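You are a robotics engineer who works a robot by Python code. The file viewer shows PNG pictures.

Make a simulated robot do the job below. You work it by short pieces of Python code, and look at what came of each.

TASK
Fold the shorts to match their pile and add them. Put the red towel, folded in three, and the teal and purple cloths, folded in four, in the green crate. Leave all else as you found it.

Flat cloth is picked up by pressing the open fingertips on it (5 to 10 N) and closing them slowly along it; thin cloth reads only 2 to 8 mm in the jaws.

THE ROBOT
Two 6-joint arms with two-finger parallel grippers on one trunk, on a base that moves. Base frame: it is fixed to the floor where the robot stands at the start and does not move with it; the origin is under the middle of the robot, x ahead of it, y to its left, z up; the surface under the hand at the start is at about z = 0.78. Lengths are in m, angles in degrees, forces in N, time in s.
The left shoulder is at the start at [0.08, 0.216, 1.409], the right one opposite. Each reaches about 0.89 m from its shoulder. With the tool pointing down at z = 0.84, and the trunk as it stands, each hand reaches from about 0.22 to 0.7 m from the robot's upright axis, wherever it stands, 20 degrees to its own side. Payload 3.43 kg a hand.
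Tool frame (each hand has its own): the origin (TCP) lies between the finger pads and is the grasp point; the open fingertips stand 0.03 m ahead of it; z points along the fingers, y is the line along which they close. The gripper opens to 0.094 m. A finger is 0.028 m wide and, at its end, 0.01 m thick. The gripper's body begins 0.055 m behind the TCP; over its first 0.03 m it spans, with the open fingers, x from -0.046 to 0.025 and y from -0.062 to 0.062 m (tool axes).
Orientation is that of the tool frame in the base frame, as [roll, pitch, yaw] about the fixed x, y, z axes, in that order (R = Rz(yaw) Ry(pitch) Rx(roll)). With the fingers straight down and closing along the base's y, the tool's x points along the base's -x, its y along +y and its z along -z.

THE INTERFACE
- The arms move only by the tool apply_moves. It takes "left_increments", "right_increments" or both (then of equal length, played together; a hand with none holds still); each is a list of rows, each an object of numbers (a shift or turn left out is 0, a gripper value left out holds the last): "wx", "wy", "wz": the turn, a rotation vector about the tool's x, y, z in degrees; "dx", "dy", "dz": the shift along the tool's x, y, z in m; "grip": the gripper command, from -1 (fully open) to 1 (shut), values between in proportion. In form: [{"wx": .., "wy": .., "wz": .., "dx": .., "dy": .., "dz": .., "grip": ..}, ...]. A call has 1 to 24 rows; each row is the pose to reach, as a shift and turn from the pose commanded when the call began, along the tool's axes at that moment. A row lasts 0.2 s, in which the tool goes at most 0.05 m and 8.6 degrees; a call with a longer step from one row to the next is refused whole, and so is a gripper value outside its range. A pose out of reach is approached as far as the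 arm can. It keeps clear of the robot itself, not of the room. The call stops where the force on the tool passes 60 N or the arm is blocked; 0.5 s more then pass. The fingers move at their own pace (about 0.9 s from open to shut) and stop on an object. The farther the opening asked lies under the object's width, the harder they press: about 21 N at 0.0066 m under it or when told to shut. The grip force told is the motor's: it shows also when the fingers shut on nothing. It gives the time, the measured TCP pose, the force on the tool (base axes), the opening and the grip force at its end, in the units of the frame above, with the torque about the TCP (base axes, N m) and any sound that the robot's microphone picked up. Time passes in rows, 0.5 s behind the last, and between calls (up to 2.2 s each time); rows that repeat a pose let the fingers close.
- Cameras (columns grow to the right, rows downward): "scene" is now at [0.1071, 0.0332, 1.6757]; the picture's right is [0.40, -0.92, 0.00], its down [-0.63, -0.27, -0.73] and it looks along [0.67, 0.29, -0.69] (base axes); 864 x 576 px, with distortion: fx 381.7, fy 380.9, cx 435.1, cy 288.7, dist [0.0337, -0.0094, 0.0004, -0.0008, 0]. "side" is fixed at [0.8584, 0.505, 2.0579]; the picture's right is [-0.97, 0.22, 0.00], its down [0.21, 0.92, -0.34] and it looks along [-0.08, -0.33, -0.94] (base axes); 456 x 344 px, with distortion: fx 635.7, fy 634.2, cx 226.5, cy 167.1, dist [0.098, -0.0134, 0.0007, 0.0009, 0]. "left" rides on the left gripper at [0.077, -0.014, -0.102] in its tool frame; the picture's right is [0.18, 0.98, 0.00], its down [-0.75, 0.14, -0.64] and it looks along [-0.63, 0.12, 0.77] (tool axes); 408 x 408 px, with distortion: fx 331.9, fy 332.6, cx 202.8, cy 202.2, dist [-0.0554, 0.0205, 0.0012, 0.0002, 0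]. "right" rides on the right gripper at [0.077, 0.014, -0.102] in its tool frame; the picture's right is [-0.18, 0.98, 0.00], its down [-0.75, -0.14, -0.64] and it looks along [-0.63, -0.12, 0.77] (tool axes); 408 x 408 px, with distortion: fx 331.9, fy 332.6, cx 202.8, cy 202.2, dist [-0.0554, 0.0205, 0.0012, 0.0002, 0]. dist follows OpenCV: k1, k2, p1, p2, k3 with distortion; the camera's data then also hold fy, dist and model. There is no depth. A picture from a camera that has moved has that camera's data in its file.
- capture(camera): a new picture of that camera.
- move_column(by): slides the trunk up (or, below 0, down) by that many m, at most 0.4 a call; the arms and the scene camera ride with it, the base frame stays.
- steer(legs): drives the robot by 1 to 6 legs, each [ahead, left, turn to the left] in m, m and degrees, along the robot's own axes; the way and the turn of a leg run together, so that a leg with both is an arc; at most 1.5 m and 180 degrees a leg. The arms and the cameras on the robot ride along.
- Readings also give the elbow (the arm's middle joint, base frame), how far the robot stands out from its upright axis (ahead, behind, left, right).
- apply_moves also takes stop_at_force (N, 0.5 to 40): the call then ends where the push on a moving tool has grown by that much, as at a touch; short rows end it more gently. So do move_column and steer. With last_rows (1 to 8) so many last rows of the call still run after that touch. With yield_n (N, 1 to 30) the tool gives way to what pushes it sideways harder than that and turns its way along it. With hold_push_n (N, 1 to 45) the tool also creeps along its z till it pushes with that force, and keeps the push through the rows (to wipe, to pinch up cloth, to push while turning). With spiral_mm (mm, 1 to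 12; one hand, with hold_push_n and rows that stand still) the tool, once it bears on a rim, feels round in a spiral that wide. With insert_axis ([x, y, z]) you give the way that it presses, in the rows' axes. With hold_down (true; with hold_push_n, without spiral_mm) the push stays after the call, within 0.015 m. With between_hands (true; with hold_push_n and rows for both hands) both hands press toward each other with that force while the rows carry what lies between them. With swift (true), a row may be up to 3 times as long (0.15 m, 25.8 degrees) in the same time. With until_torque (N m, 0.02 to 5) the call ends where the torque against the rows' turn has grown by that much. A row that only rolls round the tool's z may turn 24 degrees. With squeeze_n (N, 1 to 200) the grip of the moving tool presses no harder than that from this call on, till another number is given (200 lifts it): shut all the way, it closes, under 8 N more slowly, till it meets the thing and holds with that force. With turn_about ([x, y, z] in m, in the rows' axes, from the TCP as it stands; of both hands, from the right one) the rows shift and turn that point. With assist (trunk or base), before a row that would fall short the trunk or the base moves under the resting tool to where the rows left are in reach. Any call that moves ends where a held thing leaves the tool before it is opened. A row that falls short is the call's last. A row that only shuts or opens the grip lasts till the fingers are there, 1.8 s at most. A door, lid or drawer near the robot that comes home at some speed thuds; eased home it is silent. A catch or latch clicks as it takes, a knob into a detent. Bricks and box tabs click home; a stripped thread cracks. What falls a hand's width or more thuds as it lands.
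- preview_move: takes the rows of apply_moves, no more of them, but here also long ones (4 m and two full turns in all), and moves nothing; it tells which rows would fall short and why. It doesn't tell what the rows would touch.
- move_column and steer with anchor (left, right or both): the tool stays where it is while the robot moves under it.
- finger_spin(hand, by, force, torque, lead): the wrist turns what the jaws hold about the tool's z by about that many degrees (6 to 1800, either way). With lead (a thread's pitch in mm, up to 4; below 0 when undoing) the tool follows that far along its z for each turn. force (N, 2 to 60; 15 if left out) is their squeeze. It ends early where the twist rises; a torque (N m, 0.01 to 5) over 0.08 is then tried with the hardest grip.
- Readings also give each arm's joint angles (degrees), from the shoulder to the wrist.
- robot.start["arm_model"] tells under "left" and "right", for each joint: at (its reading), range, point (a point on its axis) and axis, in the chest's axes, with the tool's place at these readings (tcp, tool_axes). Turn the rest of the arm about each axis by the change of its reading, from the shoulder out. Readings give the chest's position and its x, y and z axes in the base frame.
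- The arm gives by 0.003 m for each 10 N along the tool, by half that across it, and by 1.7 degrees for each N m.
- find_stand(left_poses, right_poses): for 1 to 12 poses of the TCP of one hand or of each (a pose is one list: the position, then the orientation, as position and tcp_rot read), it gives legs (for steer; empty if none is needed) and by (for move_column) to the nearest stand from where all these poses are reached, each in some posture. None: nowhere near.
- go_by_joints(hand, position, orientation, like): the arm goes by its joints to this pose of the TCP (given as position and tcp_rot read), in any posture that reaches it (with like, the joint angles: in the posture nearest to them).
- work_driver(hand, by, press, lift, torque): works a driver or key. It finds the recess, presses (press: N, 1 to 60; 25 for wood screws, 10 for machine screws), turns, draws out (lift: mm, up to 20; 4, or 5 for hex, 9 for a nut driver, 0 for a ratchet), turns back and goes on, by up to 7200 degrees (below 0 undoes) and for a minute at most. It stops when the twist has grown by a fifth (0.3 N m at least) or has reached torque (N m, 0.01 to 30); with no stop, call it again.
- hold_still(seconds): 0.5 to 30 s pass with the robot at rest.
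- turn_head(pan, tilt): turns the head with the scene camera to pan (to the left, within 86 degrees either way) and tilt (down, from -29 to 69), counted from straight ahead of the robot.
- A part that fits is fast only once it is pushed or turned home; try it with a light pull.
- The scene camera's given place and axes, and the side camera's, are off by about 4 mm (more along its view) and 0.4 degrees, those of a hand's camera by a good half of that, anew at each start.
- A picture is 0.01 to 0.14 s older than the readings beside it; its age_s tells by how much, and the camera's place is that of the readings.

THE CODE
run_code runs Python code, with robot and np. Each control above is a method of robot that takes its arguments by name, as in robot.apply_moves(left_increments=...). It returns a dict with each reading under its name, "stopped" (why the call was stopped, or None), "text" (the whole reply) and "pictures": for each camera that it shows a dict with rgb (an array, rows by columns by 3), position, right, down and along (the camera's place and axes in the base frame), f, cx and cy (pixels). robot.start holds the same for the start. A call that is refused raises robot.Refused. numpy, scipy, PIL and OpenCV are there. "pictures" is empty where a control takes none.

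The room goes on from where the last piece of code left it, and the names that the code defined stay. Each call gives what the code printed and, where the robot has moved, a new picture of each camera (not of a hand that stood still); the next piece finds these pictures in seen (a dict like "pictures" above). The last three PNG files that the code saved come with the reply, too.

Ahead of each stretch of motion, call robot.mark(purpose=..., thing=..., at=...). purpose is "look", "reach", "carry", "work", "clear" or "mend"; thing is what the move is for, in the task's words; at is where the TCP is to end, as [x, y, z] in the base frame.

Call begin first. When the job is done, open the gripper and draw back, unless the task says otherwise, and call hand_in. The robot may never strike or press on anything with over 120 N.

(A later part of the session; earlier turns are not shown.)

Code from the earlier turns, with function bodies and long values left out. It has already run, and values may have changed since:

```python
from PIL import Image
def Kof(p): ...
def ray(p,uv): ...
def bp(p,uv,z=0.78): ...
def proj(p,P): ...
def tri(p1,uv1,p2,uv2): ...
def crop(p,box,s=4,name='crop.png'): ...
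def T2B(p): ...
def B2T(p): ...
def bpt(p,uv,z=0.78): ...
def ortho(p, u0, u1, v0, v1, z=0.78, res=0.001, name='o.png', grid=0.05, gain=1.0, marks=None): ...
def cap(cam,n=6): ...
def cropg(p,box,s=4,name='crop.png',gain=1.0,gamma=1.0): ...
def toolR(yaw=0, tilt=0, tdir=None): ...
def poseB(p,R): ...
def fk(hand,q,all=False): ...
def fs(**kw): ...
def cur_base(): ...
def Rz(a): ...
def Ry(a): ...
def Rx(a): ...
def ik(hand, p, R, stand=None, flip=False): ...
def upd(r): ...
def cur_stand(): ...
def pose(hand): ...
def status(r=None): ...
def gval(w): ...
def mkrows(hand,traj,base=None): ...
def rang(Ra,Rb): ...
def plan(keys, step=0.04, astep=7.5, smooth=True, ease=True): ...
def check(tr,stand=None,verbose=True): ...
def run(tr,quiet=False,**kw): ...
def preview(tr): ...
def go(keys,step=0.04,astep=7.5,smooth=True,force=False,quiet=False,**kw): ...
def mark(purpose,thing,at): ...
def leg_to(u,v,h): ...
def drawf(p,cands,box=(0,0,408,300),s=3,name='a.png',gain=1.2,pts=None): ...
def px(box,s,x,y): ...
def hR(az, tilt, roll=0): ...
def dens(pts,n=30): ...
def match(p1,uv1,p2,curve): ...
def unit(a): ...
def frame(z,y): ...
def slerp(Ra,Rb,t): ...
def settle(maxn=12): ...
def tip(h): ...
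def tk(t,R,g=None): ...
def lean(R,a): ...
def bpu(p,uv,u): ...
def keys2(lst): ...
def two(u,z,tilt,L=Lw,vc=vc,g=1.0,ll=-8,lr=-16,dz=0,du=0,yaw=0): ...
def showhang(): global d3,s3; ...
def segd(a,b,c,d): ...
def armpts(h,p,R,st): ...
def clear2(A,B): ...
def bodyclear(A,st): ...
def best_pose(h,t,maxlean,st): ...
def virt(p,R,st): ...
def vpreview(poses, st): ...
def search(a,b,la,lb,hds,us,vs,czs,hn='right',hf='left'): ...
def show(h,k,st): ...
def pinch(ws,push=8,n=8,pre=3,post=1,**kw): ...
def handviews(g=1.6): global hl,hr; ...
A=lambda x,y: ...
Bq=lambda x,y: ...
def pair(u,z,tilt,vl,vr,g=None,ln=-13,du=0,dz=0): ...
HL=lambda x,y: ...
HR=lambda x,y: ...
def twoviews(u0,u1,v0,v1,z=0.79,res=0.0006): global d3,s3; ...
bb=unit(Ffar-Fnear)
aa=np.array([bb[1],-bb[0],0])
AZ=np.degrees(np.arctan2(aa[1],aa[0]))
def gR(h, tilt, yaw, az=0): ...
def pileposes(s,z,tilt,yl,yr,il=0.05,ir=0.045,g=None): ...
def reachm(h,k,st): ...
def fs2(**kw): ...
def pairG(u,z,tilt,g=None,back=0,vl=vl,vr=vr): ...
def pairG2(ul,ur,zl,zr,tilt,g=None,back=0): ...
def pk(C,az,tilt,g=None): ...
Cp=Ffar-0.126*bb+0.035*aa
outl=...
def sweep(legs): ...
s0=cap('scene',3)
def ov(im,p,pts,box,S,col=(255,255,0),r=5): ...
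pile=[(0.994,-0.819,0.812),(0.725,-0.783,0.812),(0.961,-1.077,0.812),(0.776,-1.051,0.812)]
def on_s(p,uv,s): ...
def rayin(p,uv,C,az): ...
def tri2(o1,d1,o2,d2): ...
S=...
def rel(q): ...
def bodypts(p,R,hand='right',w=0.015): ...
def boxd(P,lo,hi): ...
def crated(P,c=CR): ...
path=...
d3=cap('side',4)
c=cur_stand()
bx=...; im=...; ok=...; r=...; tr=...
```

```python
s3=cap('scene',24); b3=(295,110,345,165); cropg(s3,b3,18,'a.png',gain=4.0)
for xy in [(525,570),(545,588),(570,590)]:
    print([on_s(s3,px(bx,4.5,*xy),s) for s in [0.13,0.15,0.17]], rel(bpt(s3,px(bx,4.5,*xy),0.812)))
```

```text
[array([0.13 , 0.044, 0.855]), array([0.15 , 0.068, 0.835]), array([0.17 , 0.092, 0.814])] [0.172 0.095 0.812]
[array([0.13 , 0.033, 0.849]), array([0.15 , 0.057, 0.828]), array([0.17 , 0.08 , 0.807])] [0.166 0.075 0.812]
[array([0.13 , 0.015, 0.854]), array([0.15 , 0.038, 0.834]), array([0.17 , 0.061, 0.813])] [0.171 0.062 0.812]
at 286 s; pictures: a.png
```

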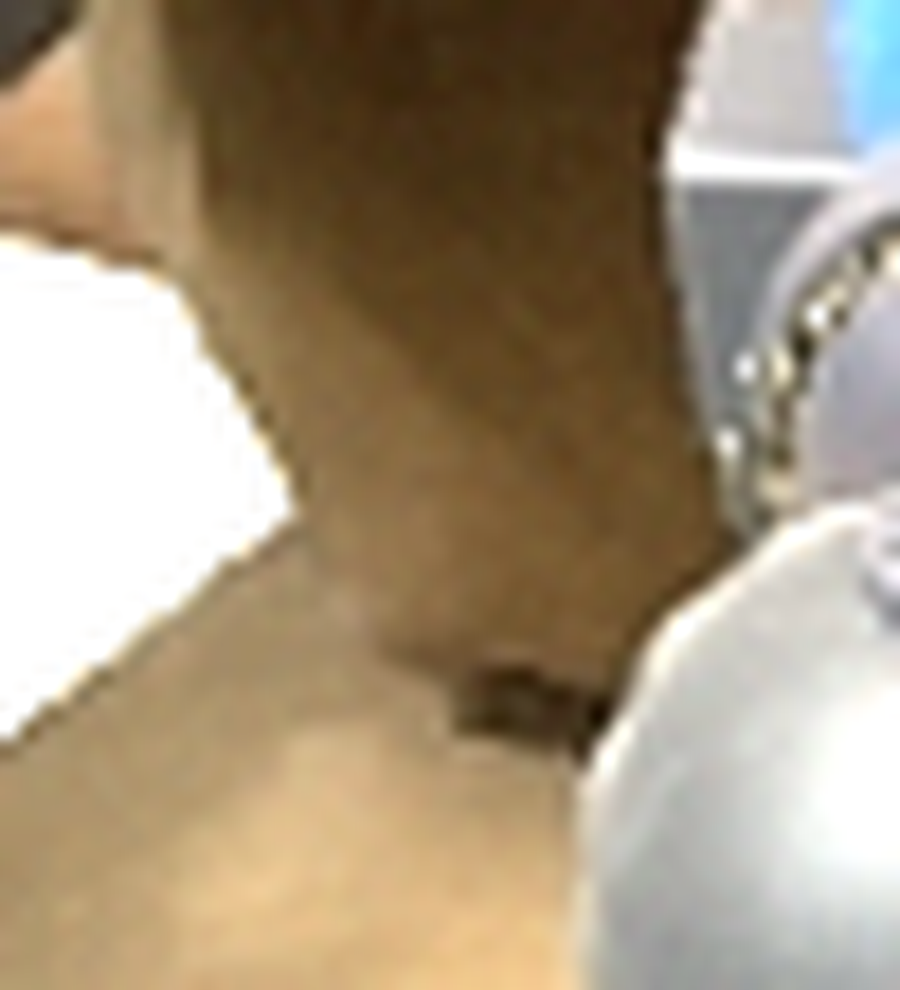

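```python
path=[(0.166,0.012,0.964,82),(0.12,0.010,0.958,80),(0.07,0.007,0.942,75)]
tr=plan(keys2([pk(Cp+s*aa+b*bb+[0,0,z],AZ,t) for s,b,z,t in path]),step=0.014,astep=4); ok=check(tr); r=preview(tr)
if ok and 'short' not in r['text']:
    run(tr)
    s3=cap('scene',12); im=np.array(cropg(s3,bx,4.5,None,gain=2.8)); ov(im,s3,pile,bx,4.5); Image.fromarray(im).save('a.png')
    hl=cap('left',5); hr=cap('right',5)
    a=cropg(hl,(0,0,408,280),1.8,None,gain=3.2); b=cropg(hr,(0,0,408,280),1.8,None,gain=3.2)
    Image.fromarray(np.hstack([np.array(a),np.array(b)])).save('h.png')
```

```text
left rows 8 min margin 20.4 at 0 q [  13.   58.    0.   41.   59.  -30. -152.] max dq 6 elbow zmin 0.90
right rows 8 min margin 31.2 at 0 q [-33.  62.   0.  33. -72. -34. -14.] max dq 5 elbow zmin 0.94
every row is in reach
left [ 0.9422 -0.8844  0.9486] z-axis [ 0.16 -0.95 -0.25] y [-0.04 -0.26  0.96] open 0.0149 gf 17.4 F [-4.8 -0.6 -2.5] q [18.8, 42.6, 0.0, 71.8, 42.0, -49.9, -133.6]
right [ 0.763  -0.8781  0.9511] z-axis [ 0.41 -0.89 -0.21] y [ 0.04  0.25 -0.97] open 0.0126 gf 18.3 F [ 6.8 -3.3 -3.6] q [-41.0, 49.6, 0.0, 57.3, -55.8, -48.2, -27.9]
stand [  0.296  -0.267 -67.248   1.144] t 288.4 stopped None
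EXTRA ["left joints allow a turn about the tool's z of: [40.0, -300.0]", "right joints allow a turn about the tool's z of: [200.0, -140.0]", 'stops so far: 1']
at 289 s; pictures: scene, right, left, side, a.png, h.png
```

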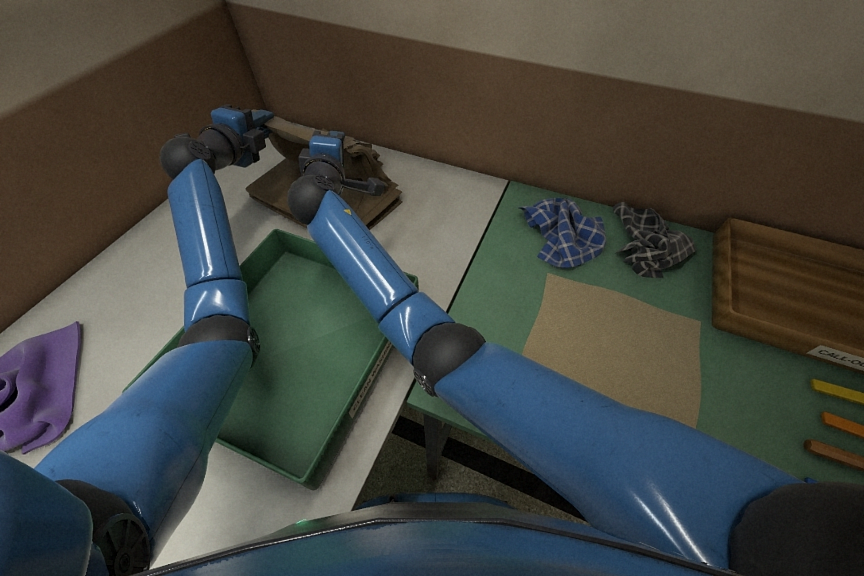

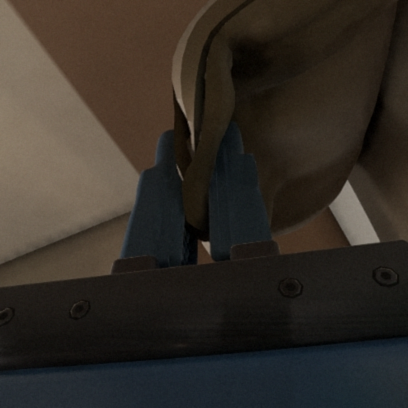

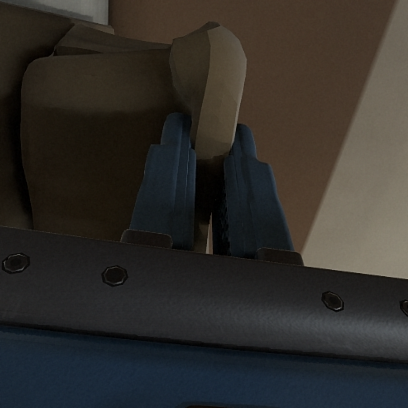

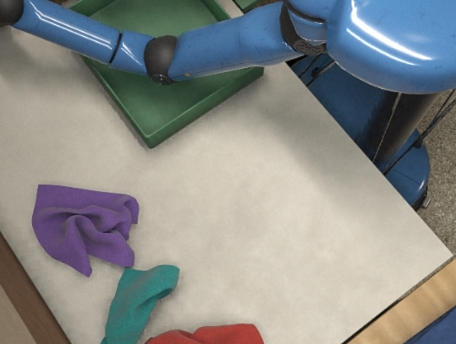

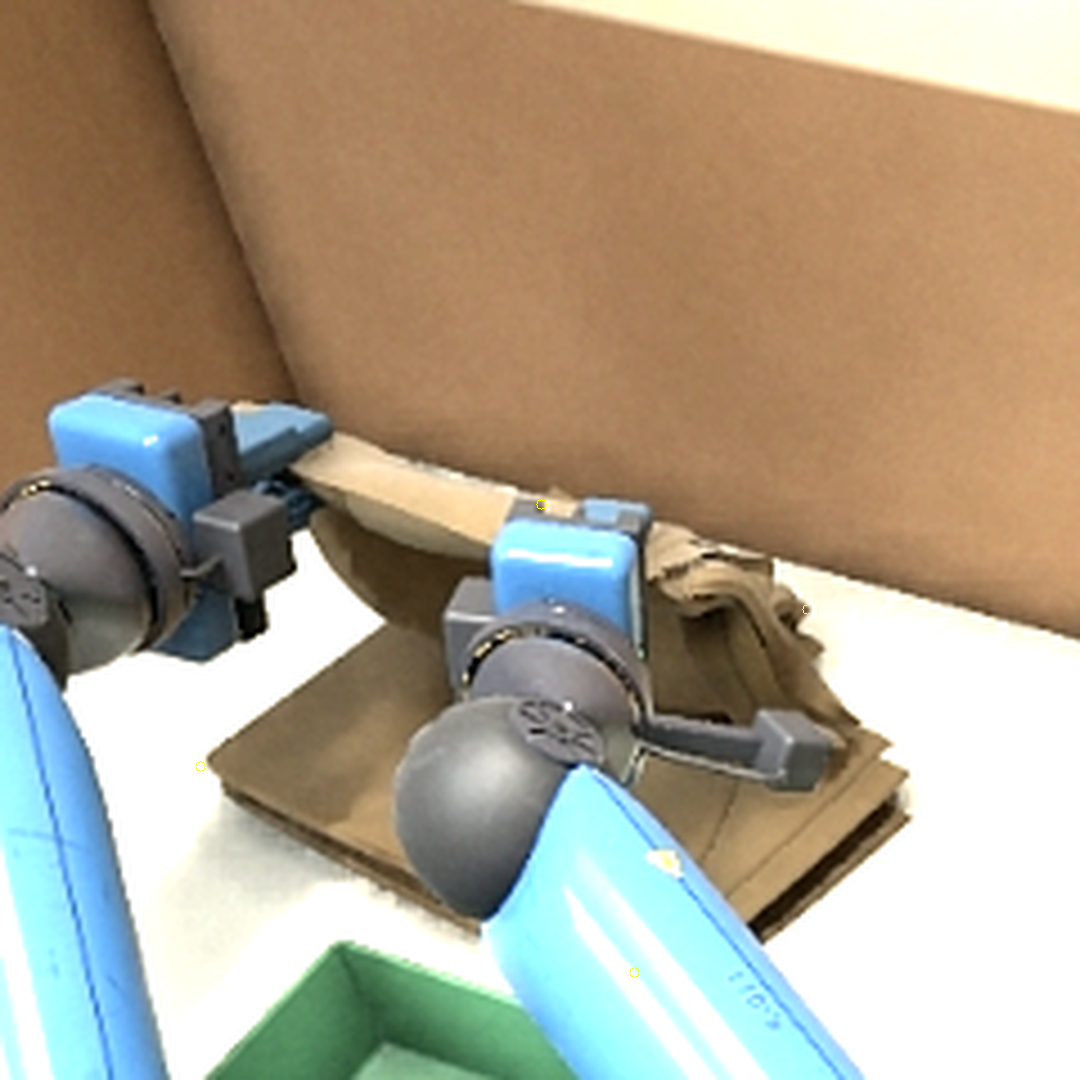

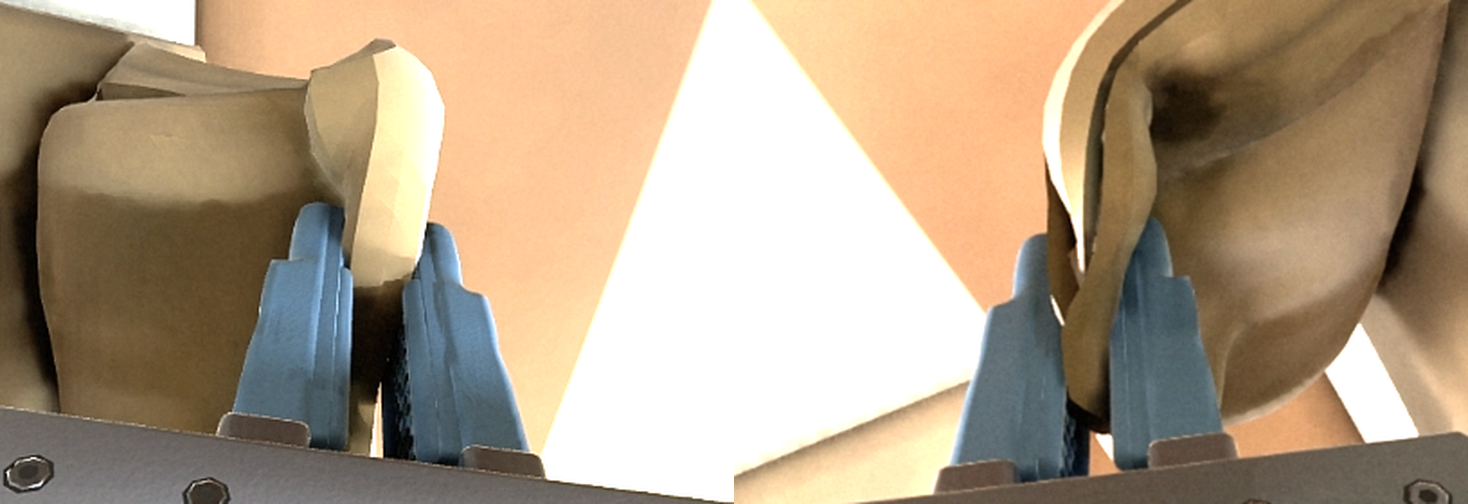

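```python
ks=[pk(Cp+0.028*aa+0.004*bb+[0,0,0.908],AZ,65),pk(Cp+0.002*aa+0.001*bb+[0,0,0.87],AZ,52),(pk(Cp-0.003*aa+[0,0,0.84],AZ,47)[0],pk(Cp-0.003*aa+[0,0,0.844],AZ,39)[1])]
tr=plan(keys2(ks),step=0.016,astep=4); ok=check(tr); print([round(crated(bodypts(p,R)),3) for p,R,g in tr['right']])
def armcr(h,p,R):
    A=armpts(h,p,R,cur_stand())[0]; t=np.linspace(0,1,20)[:,None]
    return round(crated(np.vstack([A[0]+(A[1]-A[0])*t,A[1]+(A[2]-A[1])*t])),3)
print([armcr('left',p,R) for p,R,g in tr['left']],[armcr('right',p,R) for p,R,g in tr['right']])
if ok and min(armcr('left',p,R) for p,R,g in tr['left'])>0.075:
    run(tr)
    s3=cap('scene',12); box=(220,80,440,260); im=np.array(cropg(s3,box,S,None,gain=2.8)); ov(im,s3,pile,box,S); Image.fromarray(im).save('a.png')
    hl=cap('left',5); hr=cap('right',5)
    a=cropg(hl,(0,0,408,280),1.8,None,gain=3.0); b=cropg(hr,(0,0,408,280),1.8,None,gain=3.2)
    Image.fromarray(np.hstack([np.array(a),np.array(b)])).save('h.png')
```

```text
left rows 10 min margin 39.1 at 0 q [  19.   42.    0.   74.   40.  -52. -133.] max dq 4 elbow zmin 0.89
right rows 10 min margin 49.8 at 9 q [-41.  48.   0.  61. -23. -65. -28.] max dq 4 elbow zmin 0.92
[np.float64(0.073), np.float64(0.062), np.float64(0.053), np.float64(0.043), np.float64(0.032), np.float64(0.022), np.float64(0.016), np.float64(0.013), np.float64(0.01), np.float64(0.01)]
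[np.float64(0.098), np.float64(0.09), np.float64(0.084), np.float64(0.081), np.float64(0.079), np.float64(0.081), np.float64(0.082), np.float64(0.082), np.float64(0.083), np.float64(0.083)] [np.float64(0.113), np.float64(0.11), np.float64(0.108), np.float64(0.106), np.float64(0.105), np.float64(0.104), np.float64(0.106), np.float64(0.108), np.float64(0.11), np.float64(0.112)]
left [ 0.9429 -0.8193  0.8616] z-axis [ 0.2  -0.73 -0.65] y [-0.1  -0.68  0.73] open 0.0148 gf 17.1 F [-2.8 -0.2 -1.7] q [19.6, 39.1, 0.0, 77.4, 21.3, -71.7, -131.1]
right [ 0.7654 -0.8136  0.8611] z-axis [ 0.45 -0.6  -0.66] y [ 0.11  0.77 -0.63] open 0.0122 gf 17.4 F [ 0.5 -1.3  0. ] q [-41.2, 48.0, 0.0, 60.7, -22.4, -65.1, -27.9]
stand [  0.296  -0.266 -67.24    1.144] t 291.4 stopped None
EXTRA ["left joints allow a turn about the tool's z of: [40.0, -300.0]", "right joints allow a turn about the tool's z of: [200.0, -140.0]", 'stops so far: 1']
at 294 s; pictures: scene, right, left, side, a.png, h.png
```

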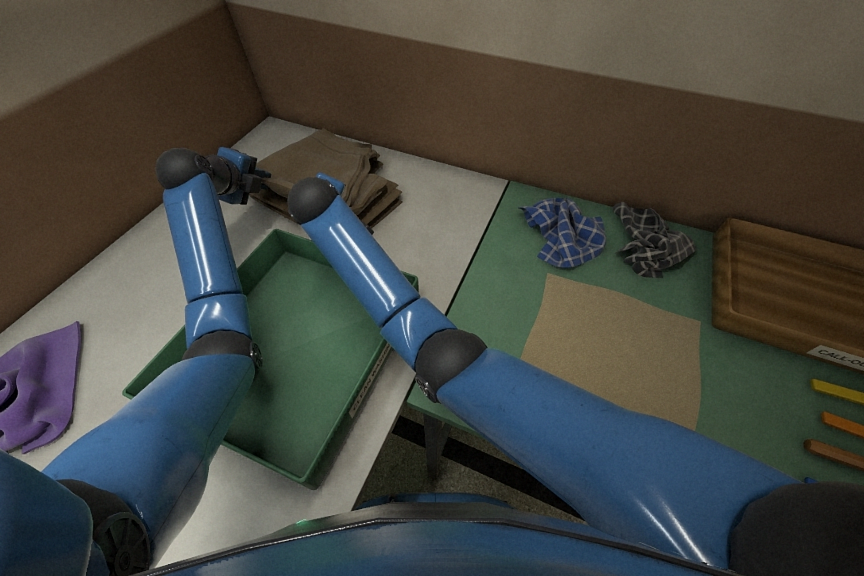

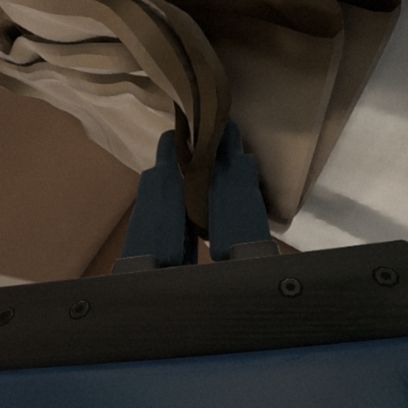

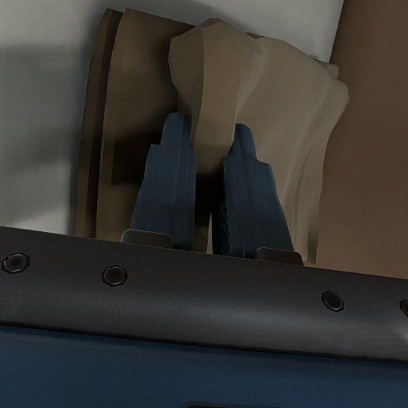

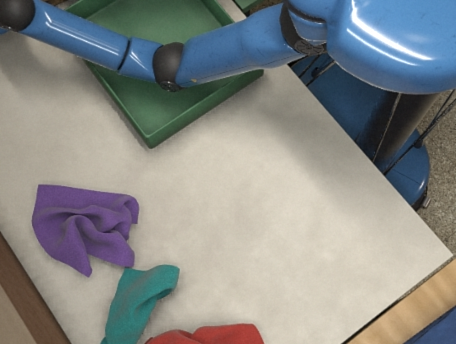

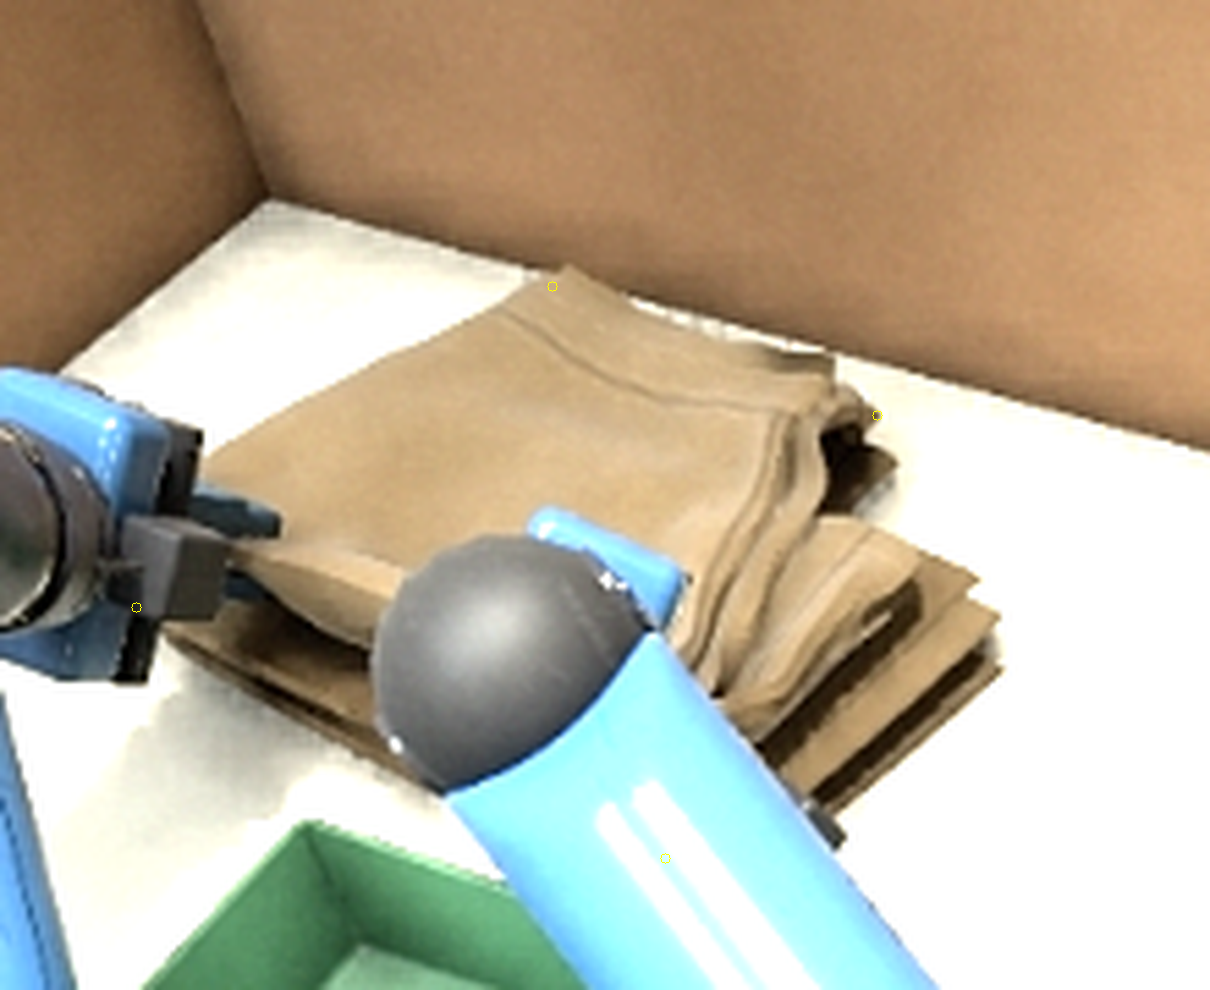

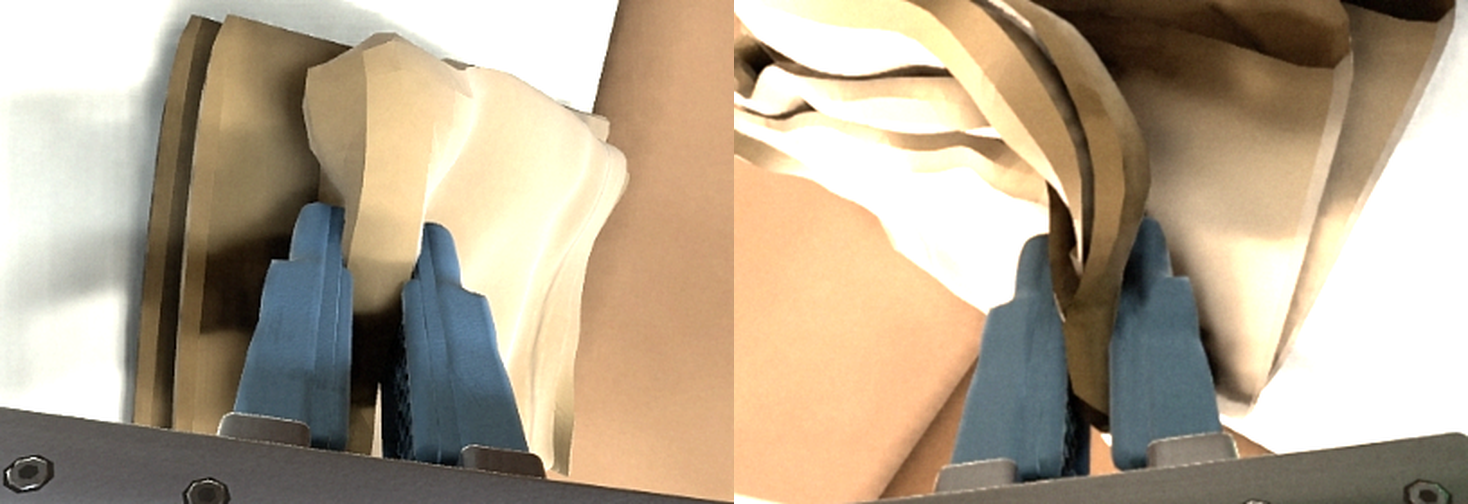

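```python
pl,Rl=pose('left'); pr,Rr=pose('right'); g=gval(0.034)
mark('clear','shorts on their pile',pr-Rr[:,2]*0.07+[0,0,0.08])
rows={h:[(pose(h)[0],pose(h)[1],g)]*3 for h in ['left','right']}
hz=lambda R:unit(np.array([R[0,2],R[1,2],0]))
kl=[(pl-hz(Rl)*0.04+[0,0,0.010],Rl,g),(pl-hz(Rl)*0.065+[0,0,0.035],Rl,g),(pl-hz(Rl)*0.08+[0,0,0.11],Rl,g)]
kr=[(pr-hz(Rr)*0.032+[0,0,0.026],Rr,g),(pr-hz(Rr)*0.06+[0,0,0.055],Rr,g),(pr-hz(Rr)*0.075+[0,0,0.12],Rr,g)]
tr=plan({'left':kl,'right':kr},step=0.018); ok=check(tr)
print([round(crated(bodypts(p,R,w=0.034)),3) for p,R,g_ in tr['right']],[round(crated(bodypts(p,R,'left',w=0.034)),3) for p,R,g_ in tr['left']],[armcr('left',p,R) for p,R,g_ in tr['left']])
tr={h:rows[h]+tr[h] for h in tr}
if ok and min(crated(bodypts(p,R,w=0.034)) for p,R,g_ in tr['right'])>0.004 and min(armcr('left',p,R) for p,R,g_ in tr['left'])>0.068:
    run(tr)
    s3=cap('scene',12); im=np.array(cropg(s3,box,S,None,gain=2.8)); ov(im,s3,pile,box,S); Image.fromarray(im).save('a.png')
    hl=cap('left',5); hr=cap('right',5)
    a=cropg(hl,(0,0,408,280),1.8,None,gain=2.6); b=cropg(hr,(0,0,408,280),1.8,None,gain=2.8)
    Image.fromarray(np.hstack([np.array(a),np.array(b)])).save('h.png')
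```

```text
left rows 9 min margin 20.3 at 8 q [  24.   39.    0.  101.   23.  -95. -125.] max dq 5 elbow zmin 0.86
right rows 9 min margin 25.2 at 8 q [-45.  46.   0.  88. -23. -90. -35.] max dq 6 elbow zmin 0.90
[np.float64(0.01), np.float64(0.022), np.float64(0.038), np.float64(0.041), np.float64(0.051), np.float64(0.06), np.float64(0.074), np.float64(0.089), np.float64(0.097)] [np.float64(0.059), np.float64(0.055), np.float64(0.054), np.float64(0.055), np.float64(0.061), np.float64(0.072), np.float64(0.088), np.float64(0.107), np.float64(0.116)] [np.float64(0.074), np.float64(0.06), np.float64(0.051), np.float64(0.046), np.float64(0.046), np.float64(0.05), np.float64(0.056), np.float64(0.065), np.float64(0.071)]
at 294 s; pictures: none, as the robot has not moved
```

```python
r=upd(robot.move_column(by=0.07,anchor='both')); status(r)
pl,Rl=pose('left'); pr,Rr=pose('right')
rows={h:[(pose(h)[0],pose(h)[1],g)]*3 for h in ['left','right']}
tr=plan({'left':kl,'right':kr},step=0.018); ok=check(tr)
print([round(crated(bodypts(p,R,w=0.034)),3) for p,R,g_ in tr['right']],[armcr('left',p,R) for p,R,g_ in tr['left']])
tr={h:rows[h]+tr[h] for h in tr}
if ok and min(crated(bodypts(p,R,w=0.034)) for p,R,g_ in tr['right'])>0.004 and min(armcr('left',p,R) for p,R,g_ in tr['left'])>0.068:
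    run(tr)
    s3=cap('scene',12); box=(220,110,440,290); im=np.array(cropg(s3,box,S,None,gain=2.8)); ov(im,s3,pile,box,S); Image.fromarray(im).save('a.png')
    hl=cap('left',5); hr=cap('right',5)
    a=cropg(hl,(0,0,408,280),1.8,None,gain=2.6); b=cropg(hr,(0,0,408,280),1.8,None,gain=2.8)
    Image.fromarray(np.hstack([np.array(a),np.array(b)])).save('h.png')
```

```text
left [ 0.9431 -0.8189  0.8609] z-axis [ 0.2  -0.73 -0.65] y [-0.1  -0.68  0.73] open 0.0148 gf 17.0 F [-3.5 -1.3 -0.6] q [19.6, 35.9, 0.0, 70.2, 23.1, -62.0, -135.4]
right [ 0.7652 -0.8136  0.8608] z-axis [ 0.45 -0.61 -0.66] y [ 0.11  0.77 -0.63] open 0.0122 gf 17.4 F [ 2.  -1.1 -0.2] q [-41.2, 46.2, 0.0, 51.6, -25.1, -55.2, -22.8]
stand [  0.296  -0.266 -67.248   1.214] t 295.9 stopped None
EXTRA ['stops so far: 1']
left rows 9 min margin 28.9 at 8 q [  24.   32.    0.   99.   23.  -86. -129.] max dq 6 elbow zmin 0.91
right rows 9 min margin 33.0 at 8 q [-45.  40.   0.  86. -23. -82. -32.] max dq 7 elbow zmin 0.95
[np.float64(0.01), np.float64(0.022), np.float64(0.038), np.float64(0.041), np.float64(0.051), np.float64(0.06), np.float64(0.074), np.float64(0.089), np.float64(0.097)] [np.float64(0.104), np.float64(0.089), np.float64(0.079), np.float64(0.073), np.float64(0.072), np.float64(0.073), np.float64(0.077), np.float64(0.084), np.float64(0.089)]
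left [ 0.9224 -0.7427  0.9699] z-axis [ 0.2  -0.73 -0.65] y [-0.1  -0.68  0.73] open 0.0338 gf 0.1 F [-3.7  0.9  0.7] q [23.9, 31.9, 0.0, 98.5, 23.3, -85.9, -129.1]
right [ 0.7207 -0.7537  0.9818] z-axis [ 0.44 -0.61 -0.66] y [ 0.11  0.77 -0.63] open 0.0344 gf 0.1 F [ 1.  -2.8 -1. ] q [-44.9, 40.3, 0.0, 85.5, -23.2, -82.3, -31.7]
stand [  0.296  -0.266 -67.248   1.214] t 300.5 stopped None
EXTRA ["left joints allow a turn about the tool's z of: [40.0, -300.0]", "right joints allow a turn about the tool's z of: [200.0, -140.0]", 'stops so far: 1']
at 300 s; pictures: scene, right, left, side, a.png, h.png
```

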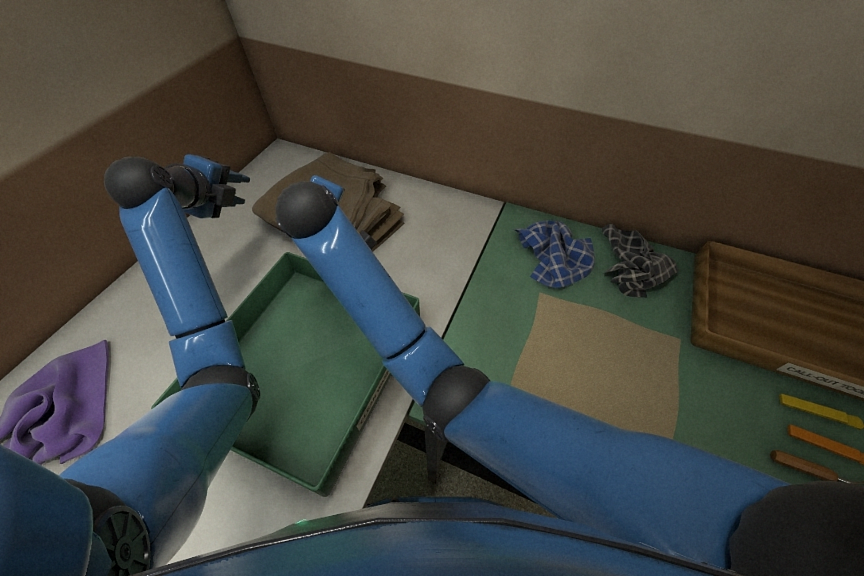

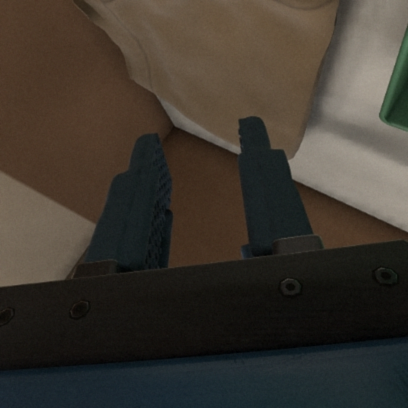

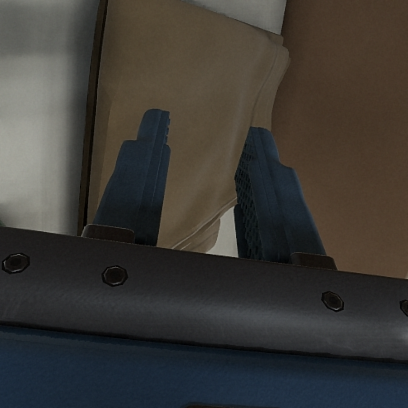

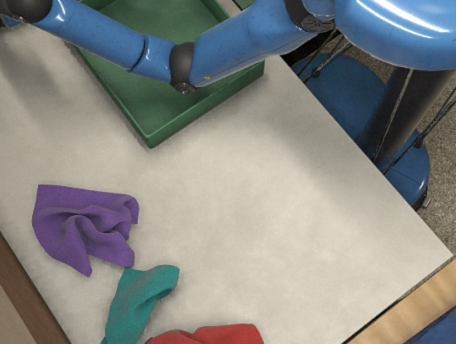

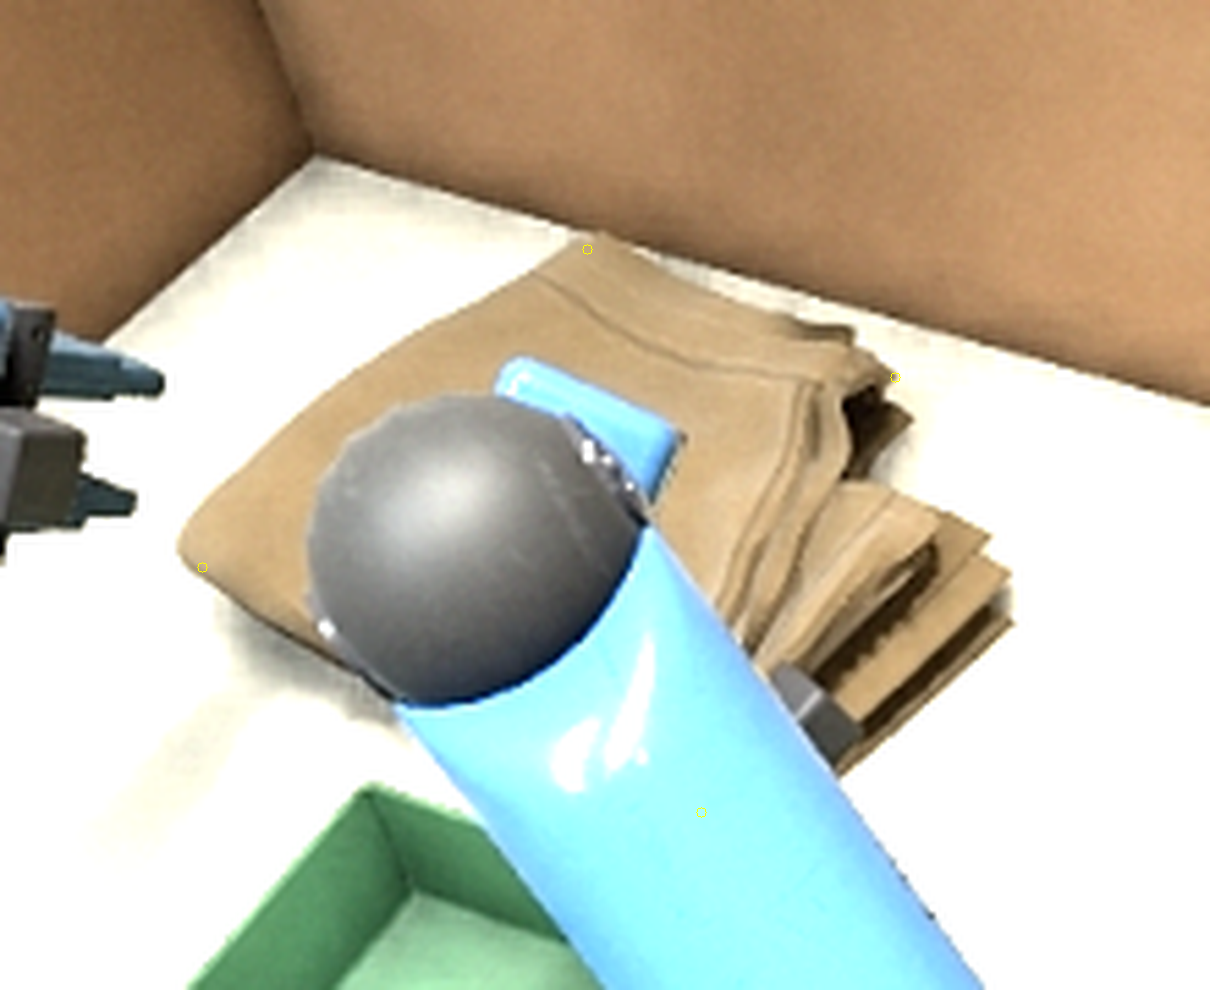

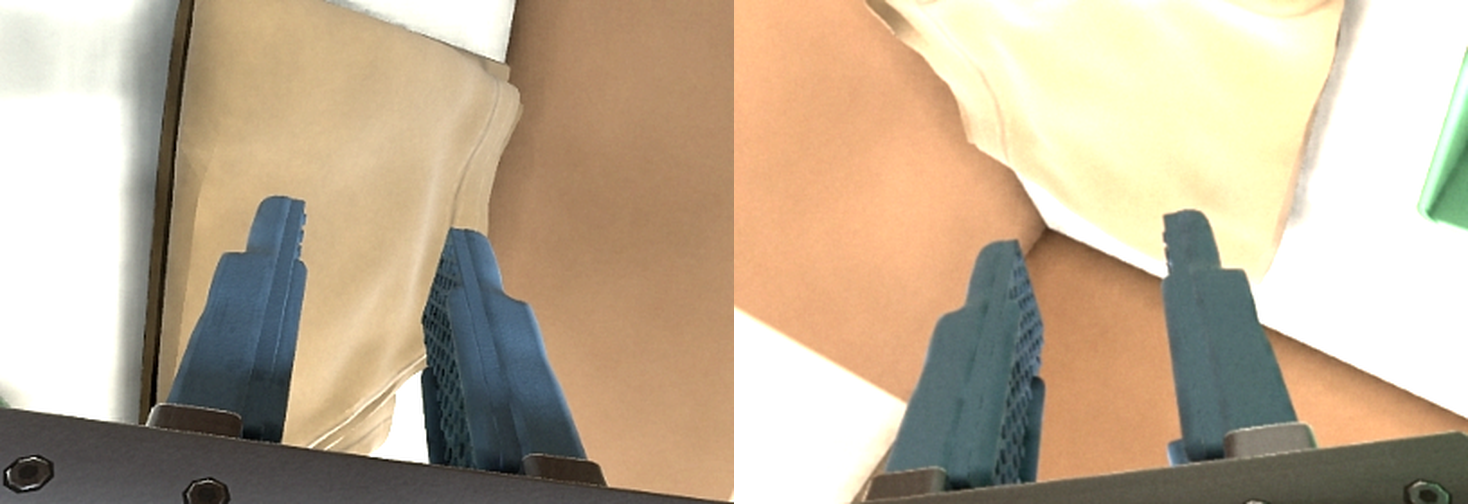

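```python
d3=cap('side',16); ortho(d3,0.85,1.17,-0.48,0.12,z=0.79,res=0.0005,name='o.png',gain=1.25)
cropg(d3,(20,170,280,344),5,'a.png',gain=1.3)
cropg(s0,(310,135,520,215),6.5,'b.png',gain=1.6)
```

```text
at 300 s; pictures: o.png, a.png, b.png
```

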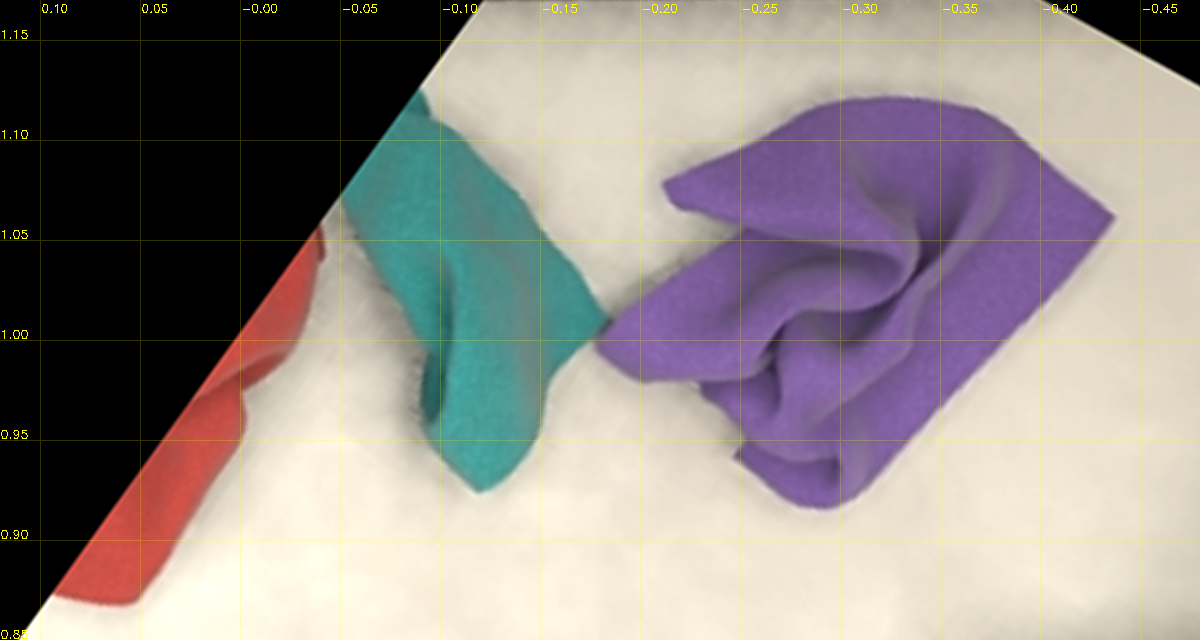

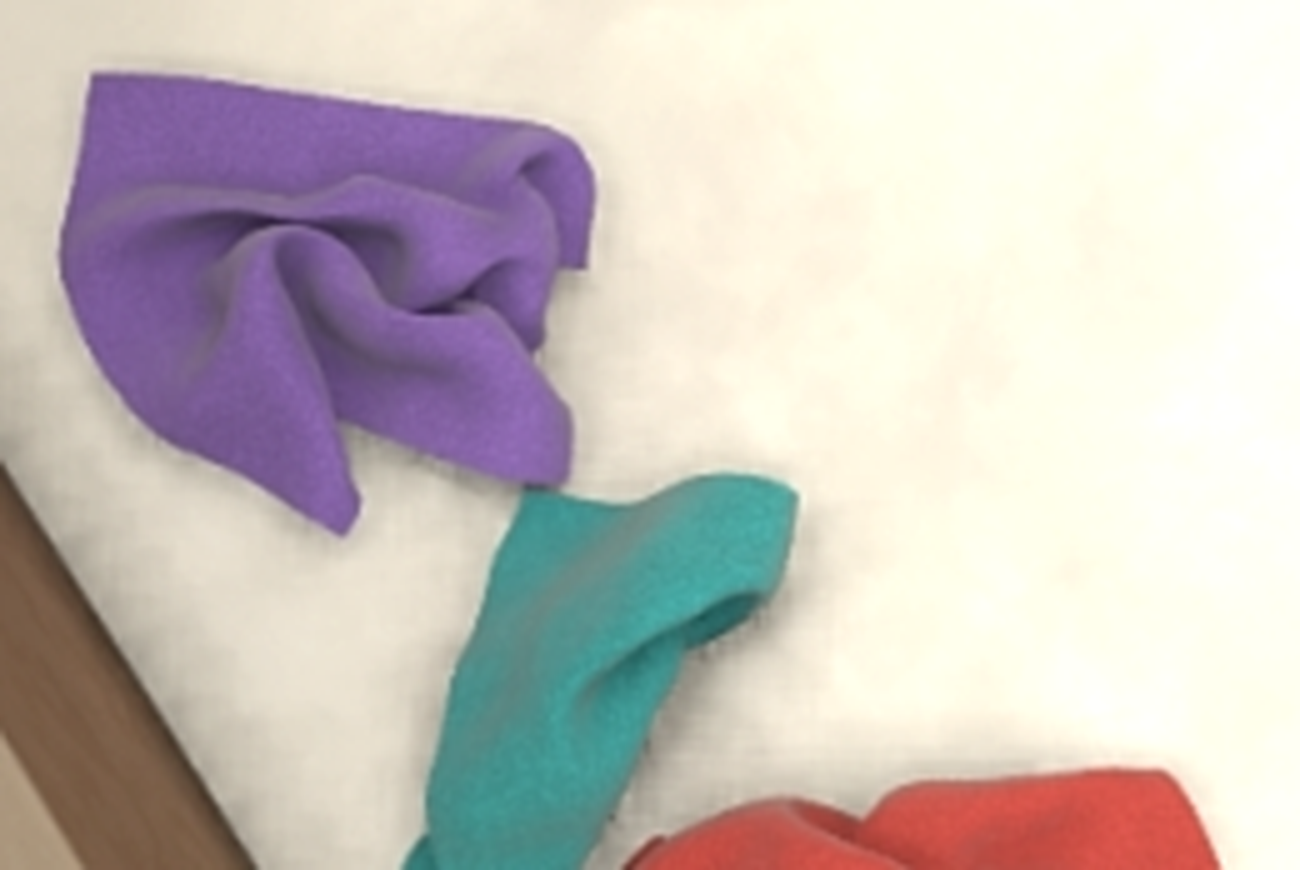

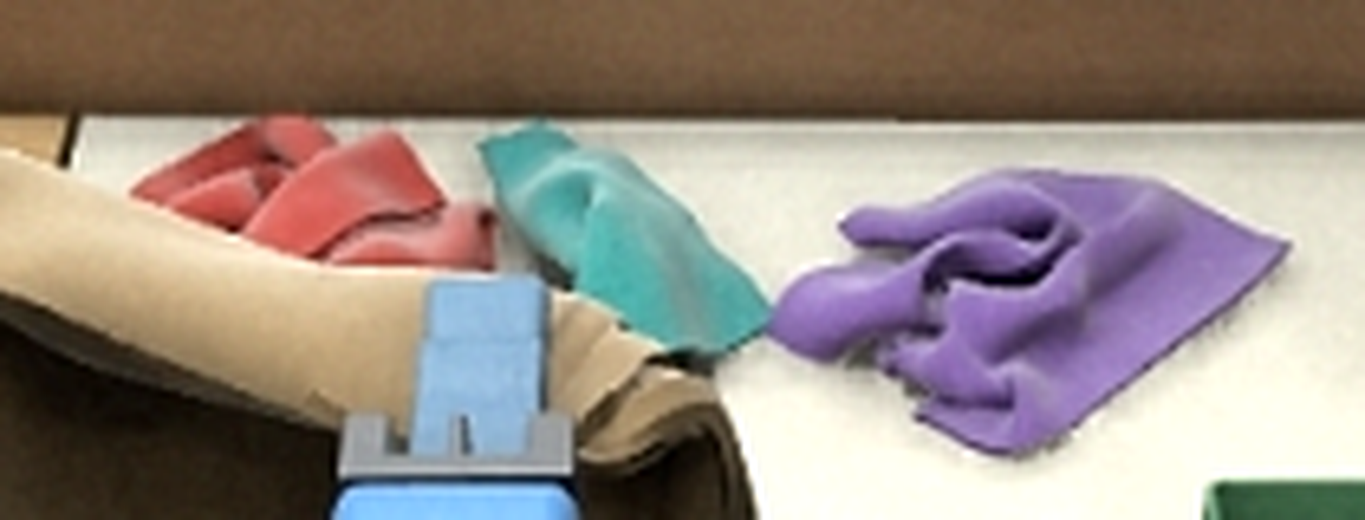

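```python
A=np.array([1.061,-0.437]); B=np.array([0.942,-0.247])
pA=np.array([1.057,-0.416,0.8125]); pB=np.array([0.940,-0.268,0.8125])
for st in [(0.30,-0.21,5,1.22),(0.32,-0.21,5,1.22),(0.33,-0.21,3,1.22),(0.33,-0.21,3,1.28),(0.35,-0.205,3,1.25)]:
    print(st)
    for ln in [0,10]:
        RA=toolR(135,ln,-45); k=tk(pA-[0,0,0.03],RA); print('  A',ln,round(reachm('right',k,st)[0],3),show('right',k,st))
    for ln in [0,10]:
        RB=toolR(-115,ln,-115); k=tk(pB-[0,0,0.03],RB); print('  B',ln,round(reachm('left',k,st)[0],3),show('left',k,st))
print(outl.round(3)[::max(1,len(outl)//24)])
for tgt in [(0.30,-0.21,5),(0.33,-0.21,3)]:
    l1=leg_to(0.22,-0.20,tgt[2]); print(l1,sweep([l1]),sweep([l1,[tgt[0]-0.22,-0.015,0]]))
```

```text
(0.3, -0.21, 5, 1.22)
  A 0 -0.006 right q[   5.   65.    0.   17.   -0.  -82. -135.] m-6
  A 10 0.02 right q[   2.   53.    0.   41.   -7.  -87. -132.] m28
  B 0 0.009 left q[-31.  58.   0.  32.   0. -89. -89.] m26
  B 10 0.007 left q[-27.  58.   0.  30.  10. -89. -93.] m26
(0.32, -0.21, 5, 1.22)
  A 0 0.013 right q[   5.   56.    0.   36.   -0.  -91. -135.] m24
  A 10 0.039 right q[   2.   47.    0.   52.   -7.  -92. -133.] m23
  B 0 0.026 left q[-32.  51.   0.  45.   0. -96. -88.] m19
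  B 10 0.024 left q[-28.  51.   0.  44.  10. -95. -91.] m20
(0.33, -0.21, 3, 1.22)
  A 0 0.016 right q[   3.   55.    0.   38.   -0.  -92. -135.] m23
  A 10 0.041 right q[  -0.   47.    0.   53.   -7.  -93. -133.] m22
  B 0 0.042 left q[ -30.   47.    0.   53.    0. -100.  -88.] m15
  B 10 0.041 left q[ -26.   47.    0.   53.   10. -100.  -90.] m15
(0.33, -0.21, 3, 1.28)
  A 0 -0.005 right q[   3.   60.    0.   17.   -0.  -77. -135.] m-5
  A 10 0.019 right q[  -0.   47.    0.   40.   -8.  -81. -131.] m34
  B 0 0.02 left q[-30.  47.   0.  41.   0. -89. -88.] m26
  B 10 0.019 left q[-26.  48.   0.  40.  10. -88. -92.] m27
(0.35, -0.205, 3, 1.25)
  A 0 0.025 right q[   3.   49.    0.   44.   -0.  -93. -135.] m22
  A 10 0.05 right q[   0.   42.    0.   57.   -7.  -92. -133.] m23
  B 0 0.046 left q[-31.  43.   0.  55.   0. -98. -87.] m17
  B 10 0.046 left q[-27.  43.   0.  55.  10. -98. -89.] m17
[[ 0.265 -0.17 ]
 [ 0.265 -0.121]
 [ 0.265 -0.073]
 [ 0.265 -0.024]
 [ 0.265  0.024]
 [ 0.265  0.073]
 [ 0.265  0.121]
 [ 0.265  0.17 ]
 [ 0.24   0.24 ]
 [ 0.2    0.28 ]
 [ 0.24  -0.24 ]
 [ 0.2   -0.28 ]
 [-0.25   0.28 ]
 [-0.25  -0.28 ]
 [-0.186  0.28 ]
 [-0.186 -0.28 ]
 [-0.121  0.28 ]
 [-0.121 -0.28 ]
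 [-0.057  0.28 ]
 [-0.057 -0.28 ]
 [ 0.007  0.28 ]
 [ 0.007 -0.28 ]
 [ 0.071  0.28 ]
 [ 0.071 -0.28 ]
 [ 0.136  0.28 ]
 [ 0.136 -0.28 ]
 [ 0.2    0.28 ]
 [ 0.2   -0.28 ]
 [-0.33  -0.2  ]
 [-0.33  -0.12 ]
 [-0.33  -0.04 ]
 [-0.33   0.04 ]
 [-0.33   0.12 ]
 [-0.33   0.2  ]]
[-0.10656276109101247, 0.018712567407505907, 72.24769663039298] (array([0.029, 0.066, 0.166, 0.256]), array([ 0.22, -0.2 ,  5.  ])) (array([0.029, 0.051, 0.161, 0.256]), array([ 0.301, -0.208,  5.   ]))
[-0.10647691684697963, 0.016787475690692374, 70.24769663039298] (array([0.03 , 0.066, 0.166, 0.256]), array([ 0.22, -0.2 ,  3.  ])) (array([0.03 , 0.056, 0.131, 0.256]), array([ 0.331, -0.209,  3.   ]))
at 300 s; pictures: none, as the robot has not moved
```

```python
mark('reach','purple cloth',pA)
r=upd(robot.move_column(by=0.106))
ST=(0.33,-0.21,3,1.32)
RA=toolR(135,6,-45); RB=toolR(-112,0)
kR=tk([0.95,-0.44,0.89],RA); kL=tk([0.87,-0.16,0.89],RB)
print(show('right',kR,ST),show('left',kL,ST))
g=gval(0.034)
vR=virt(kR[0]+[0,0,0.0],kR[1],ST); vL=virt(kL[0],kL[1],ST)
tr=plan({'left':[(*vL,g)],'right':[(*vR,g)]},step=0.04); ok=check(tr); r=preview(tr)
print(vR[0],vL[0],min(bodypts(p,R,w=0.034)[:,2].min() for p,R,g_ in tr['right']),min(bodypts(p,R,'left',w=0.034)[:,2].min() for p,R,g_ in tr['left']))
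def legs_via(pts):
    out=[]; s=cur_stand()[:3]
    for u,v,h in pts:
        th=h-s[2]; d=Rz(s[2]+th/2).T@np.array([u-s[0],v-s[1],0]); k=np.sinc(np.radians(th/2)/np.pi)
        out.append([float(d[0]/k),float(d[1]/k),float(th)]); s=(u,v,h)
    return out
for pts in [[(0.27,-0.21,-55),(0.27,-0.20,-15),(0.33,-0.21,3)],[(0.262,-0.205,-45),(0.33,-0.21,3)],[(0.265,-0.205,-55),(0.27,-0.2,0),(0.33,-0.208,3)]]:
    print(sweep(legs_via(pts)))
```

```text
right q[   3.   29.    0.   86.   -5. -111. -137.] m4 left q[ -23.   27.    0.   89.    0. -117.  -92.] m-2
left rows 13 min margin -1.6 at 12 q [ -23.   27.    0.   89.   -0. -117.  -92.] max dq 4 elbow zmin 1.00
right rows 13 min margin 3.3 at 10 q [  -1.   28.    0.   92.   -0. -112. -124.] max dq 9 elbow zmin 1.02
left hand would fall short: row 12, 13 (row 12: joint 5 at its end (1 is at the shoulder); short by 0.023 m and 3.0 degrees; the last pose is in reach with the trunk moved by 0.05 m; with assist the robot looks for a place from which the rows are in reach)
[ 0.2907097  -0.92502741  0.92033566] [ 0.52586127 -0.75794343  0.9205    ] 0.8890366015142528 0.8905
(array([0.029, 0.061, 0.132, 0.255]), array([ 0.33, -0.21,  3.  ]))
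(array([0.007, 0.064, 0.132, 0.255]), array([ 0.33, -0.21,  3.  ]))
(array([0.03 , 0.06 , 0.132, 0.255]), array([ 0.33 , -0.208,  3.   ]))
at 302 s; pictures: scene, right, left, side
```

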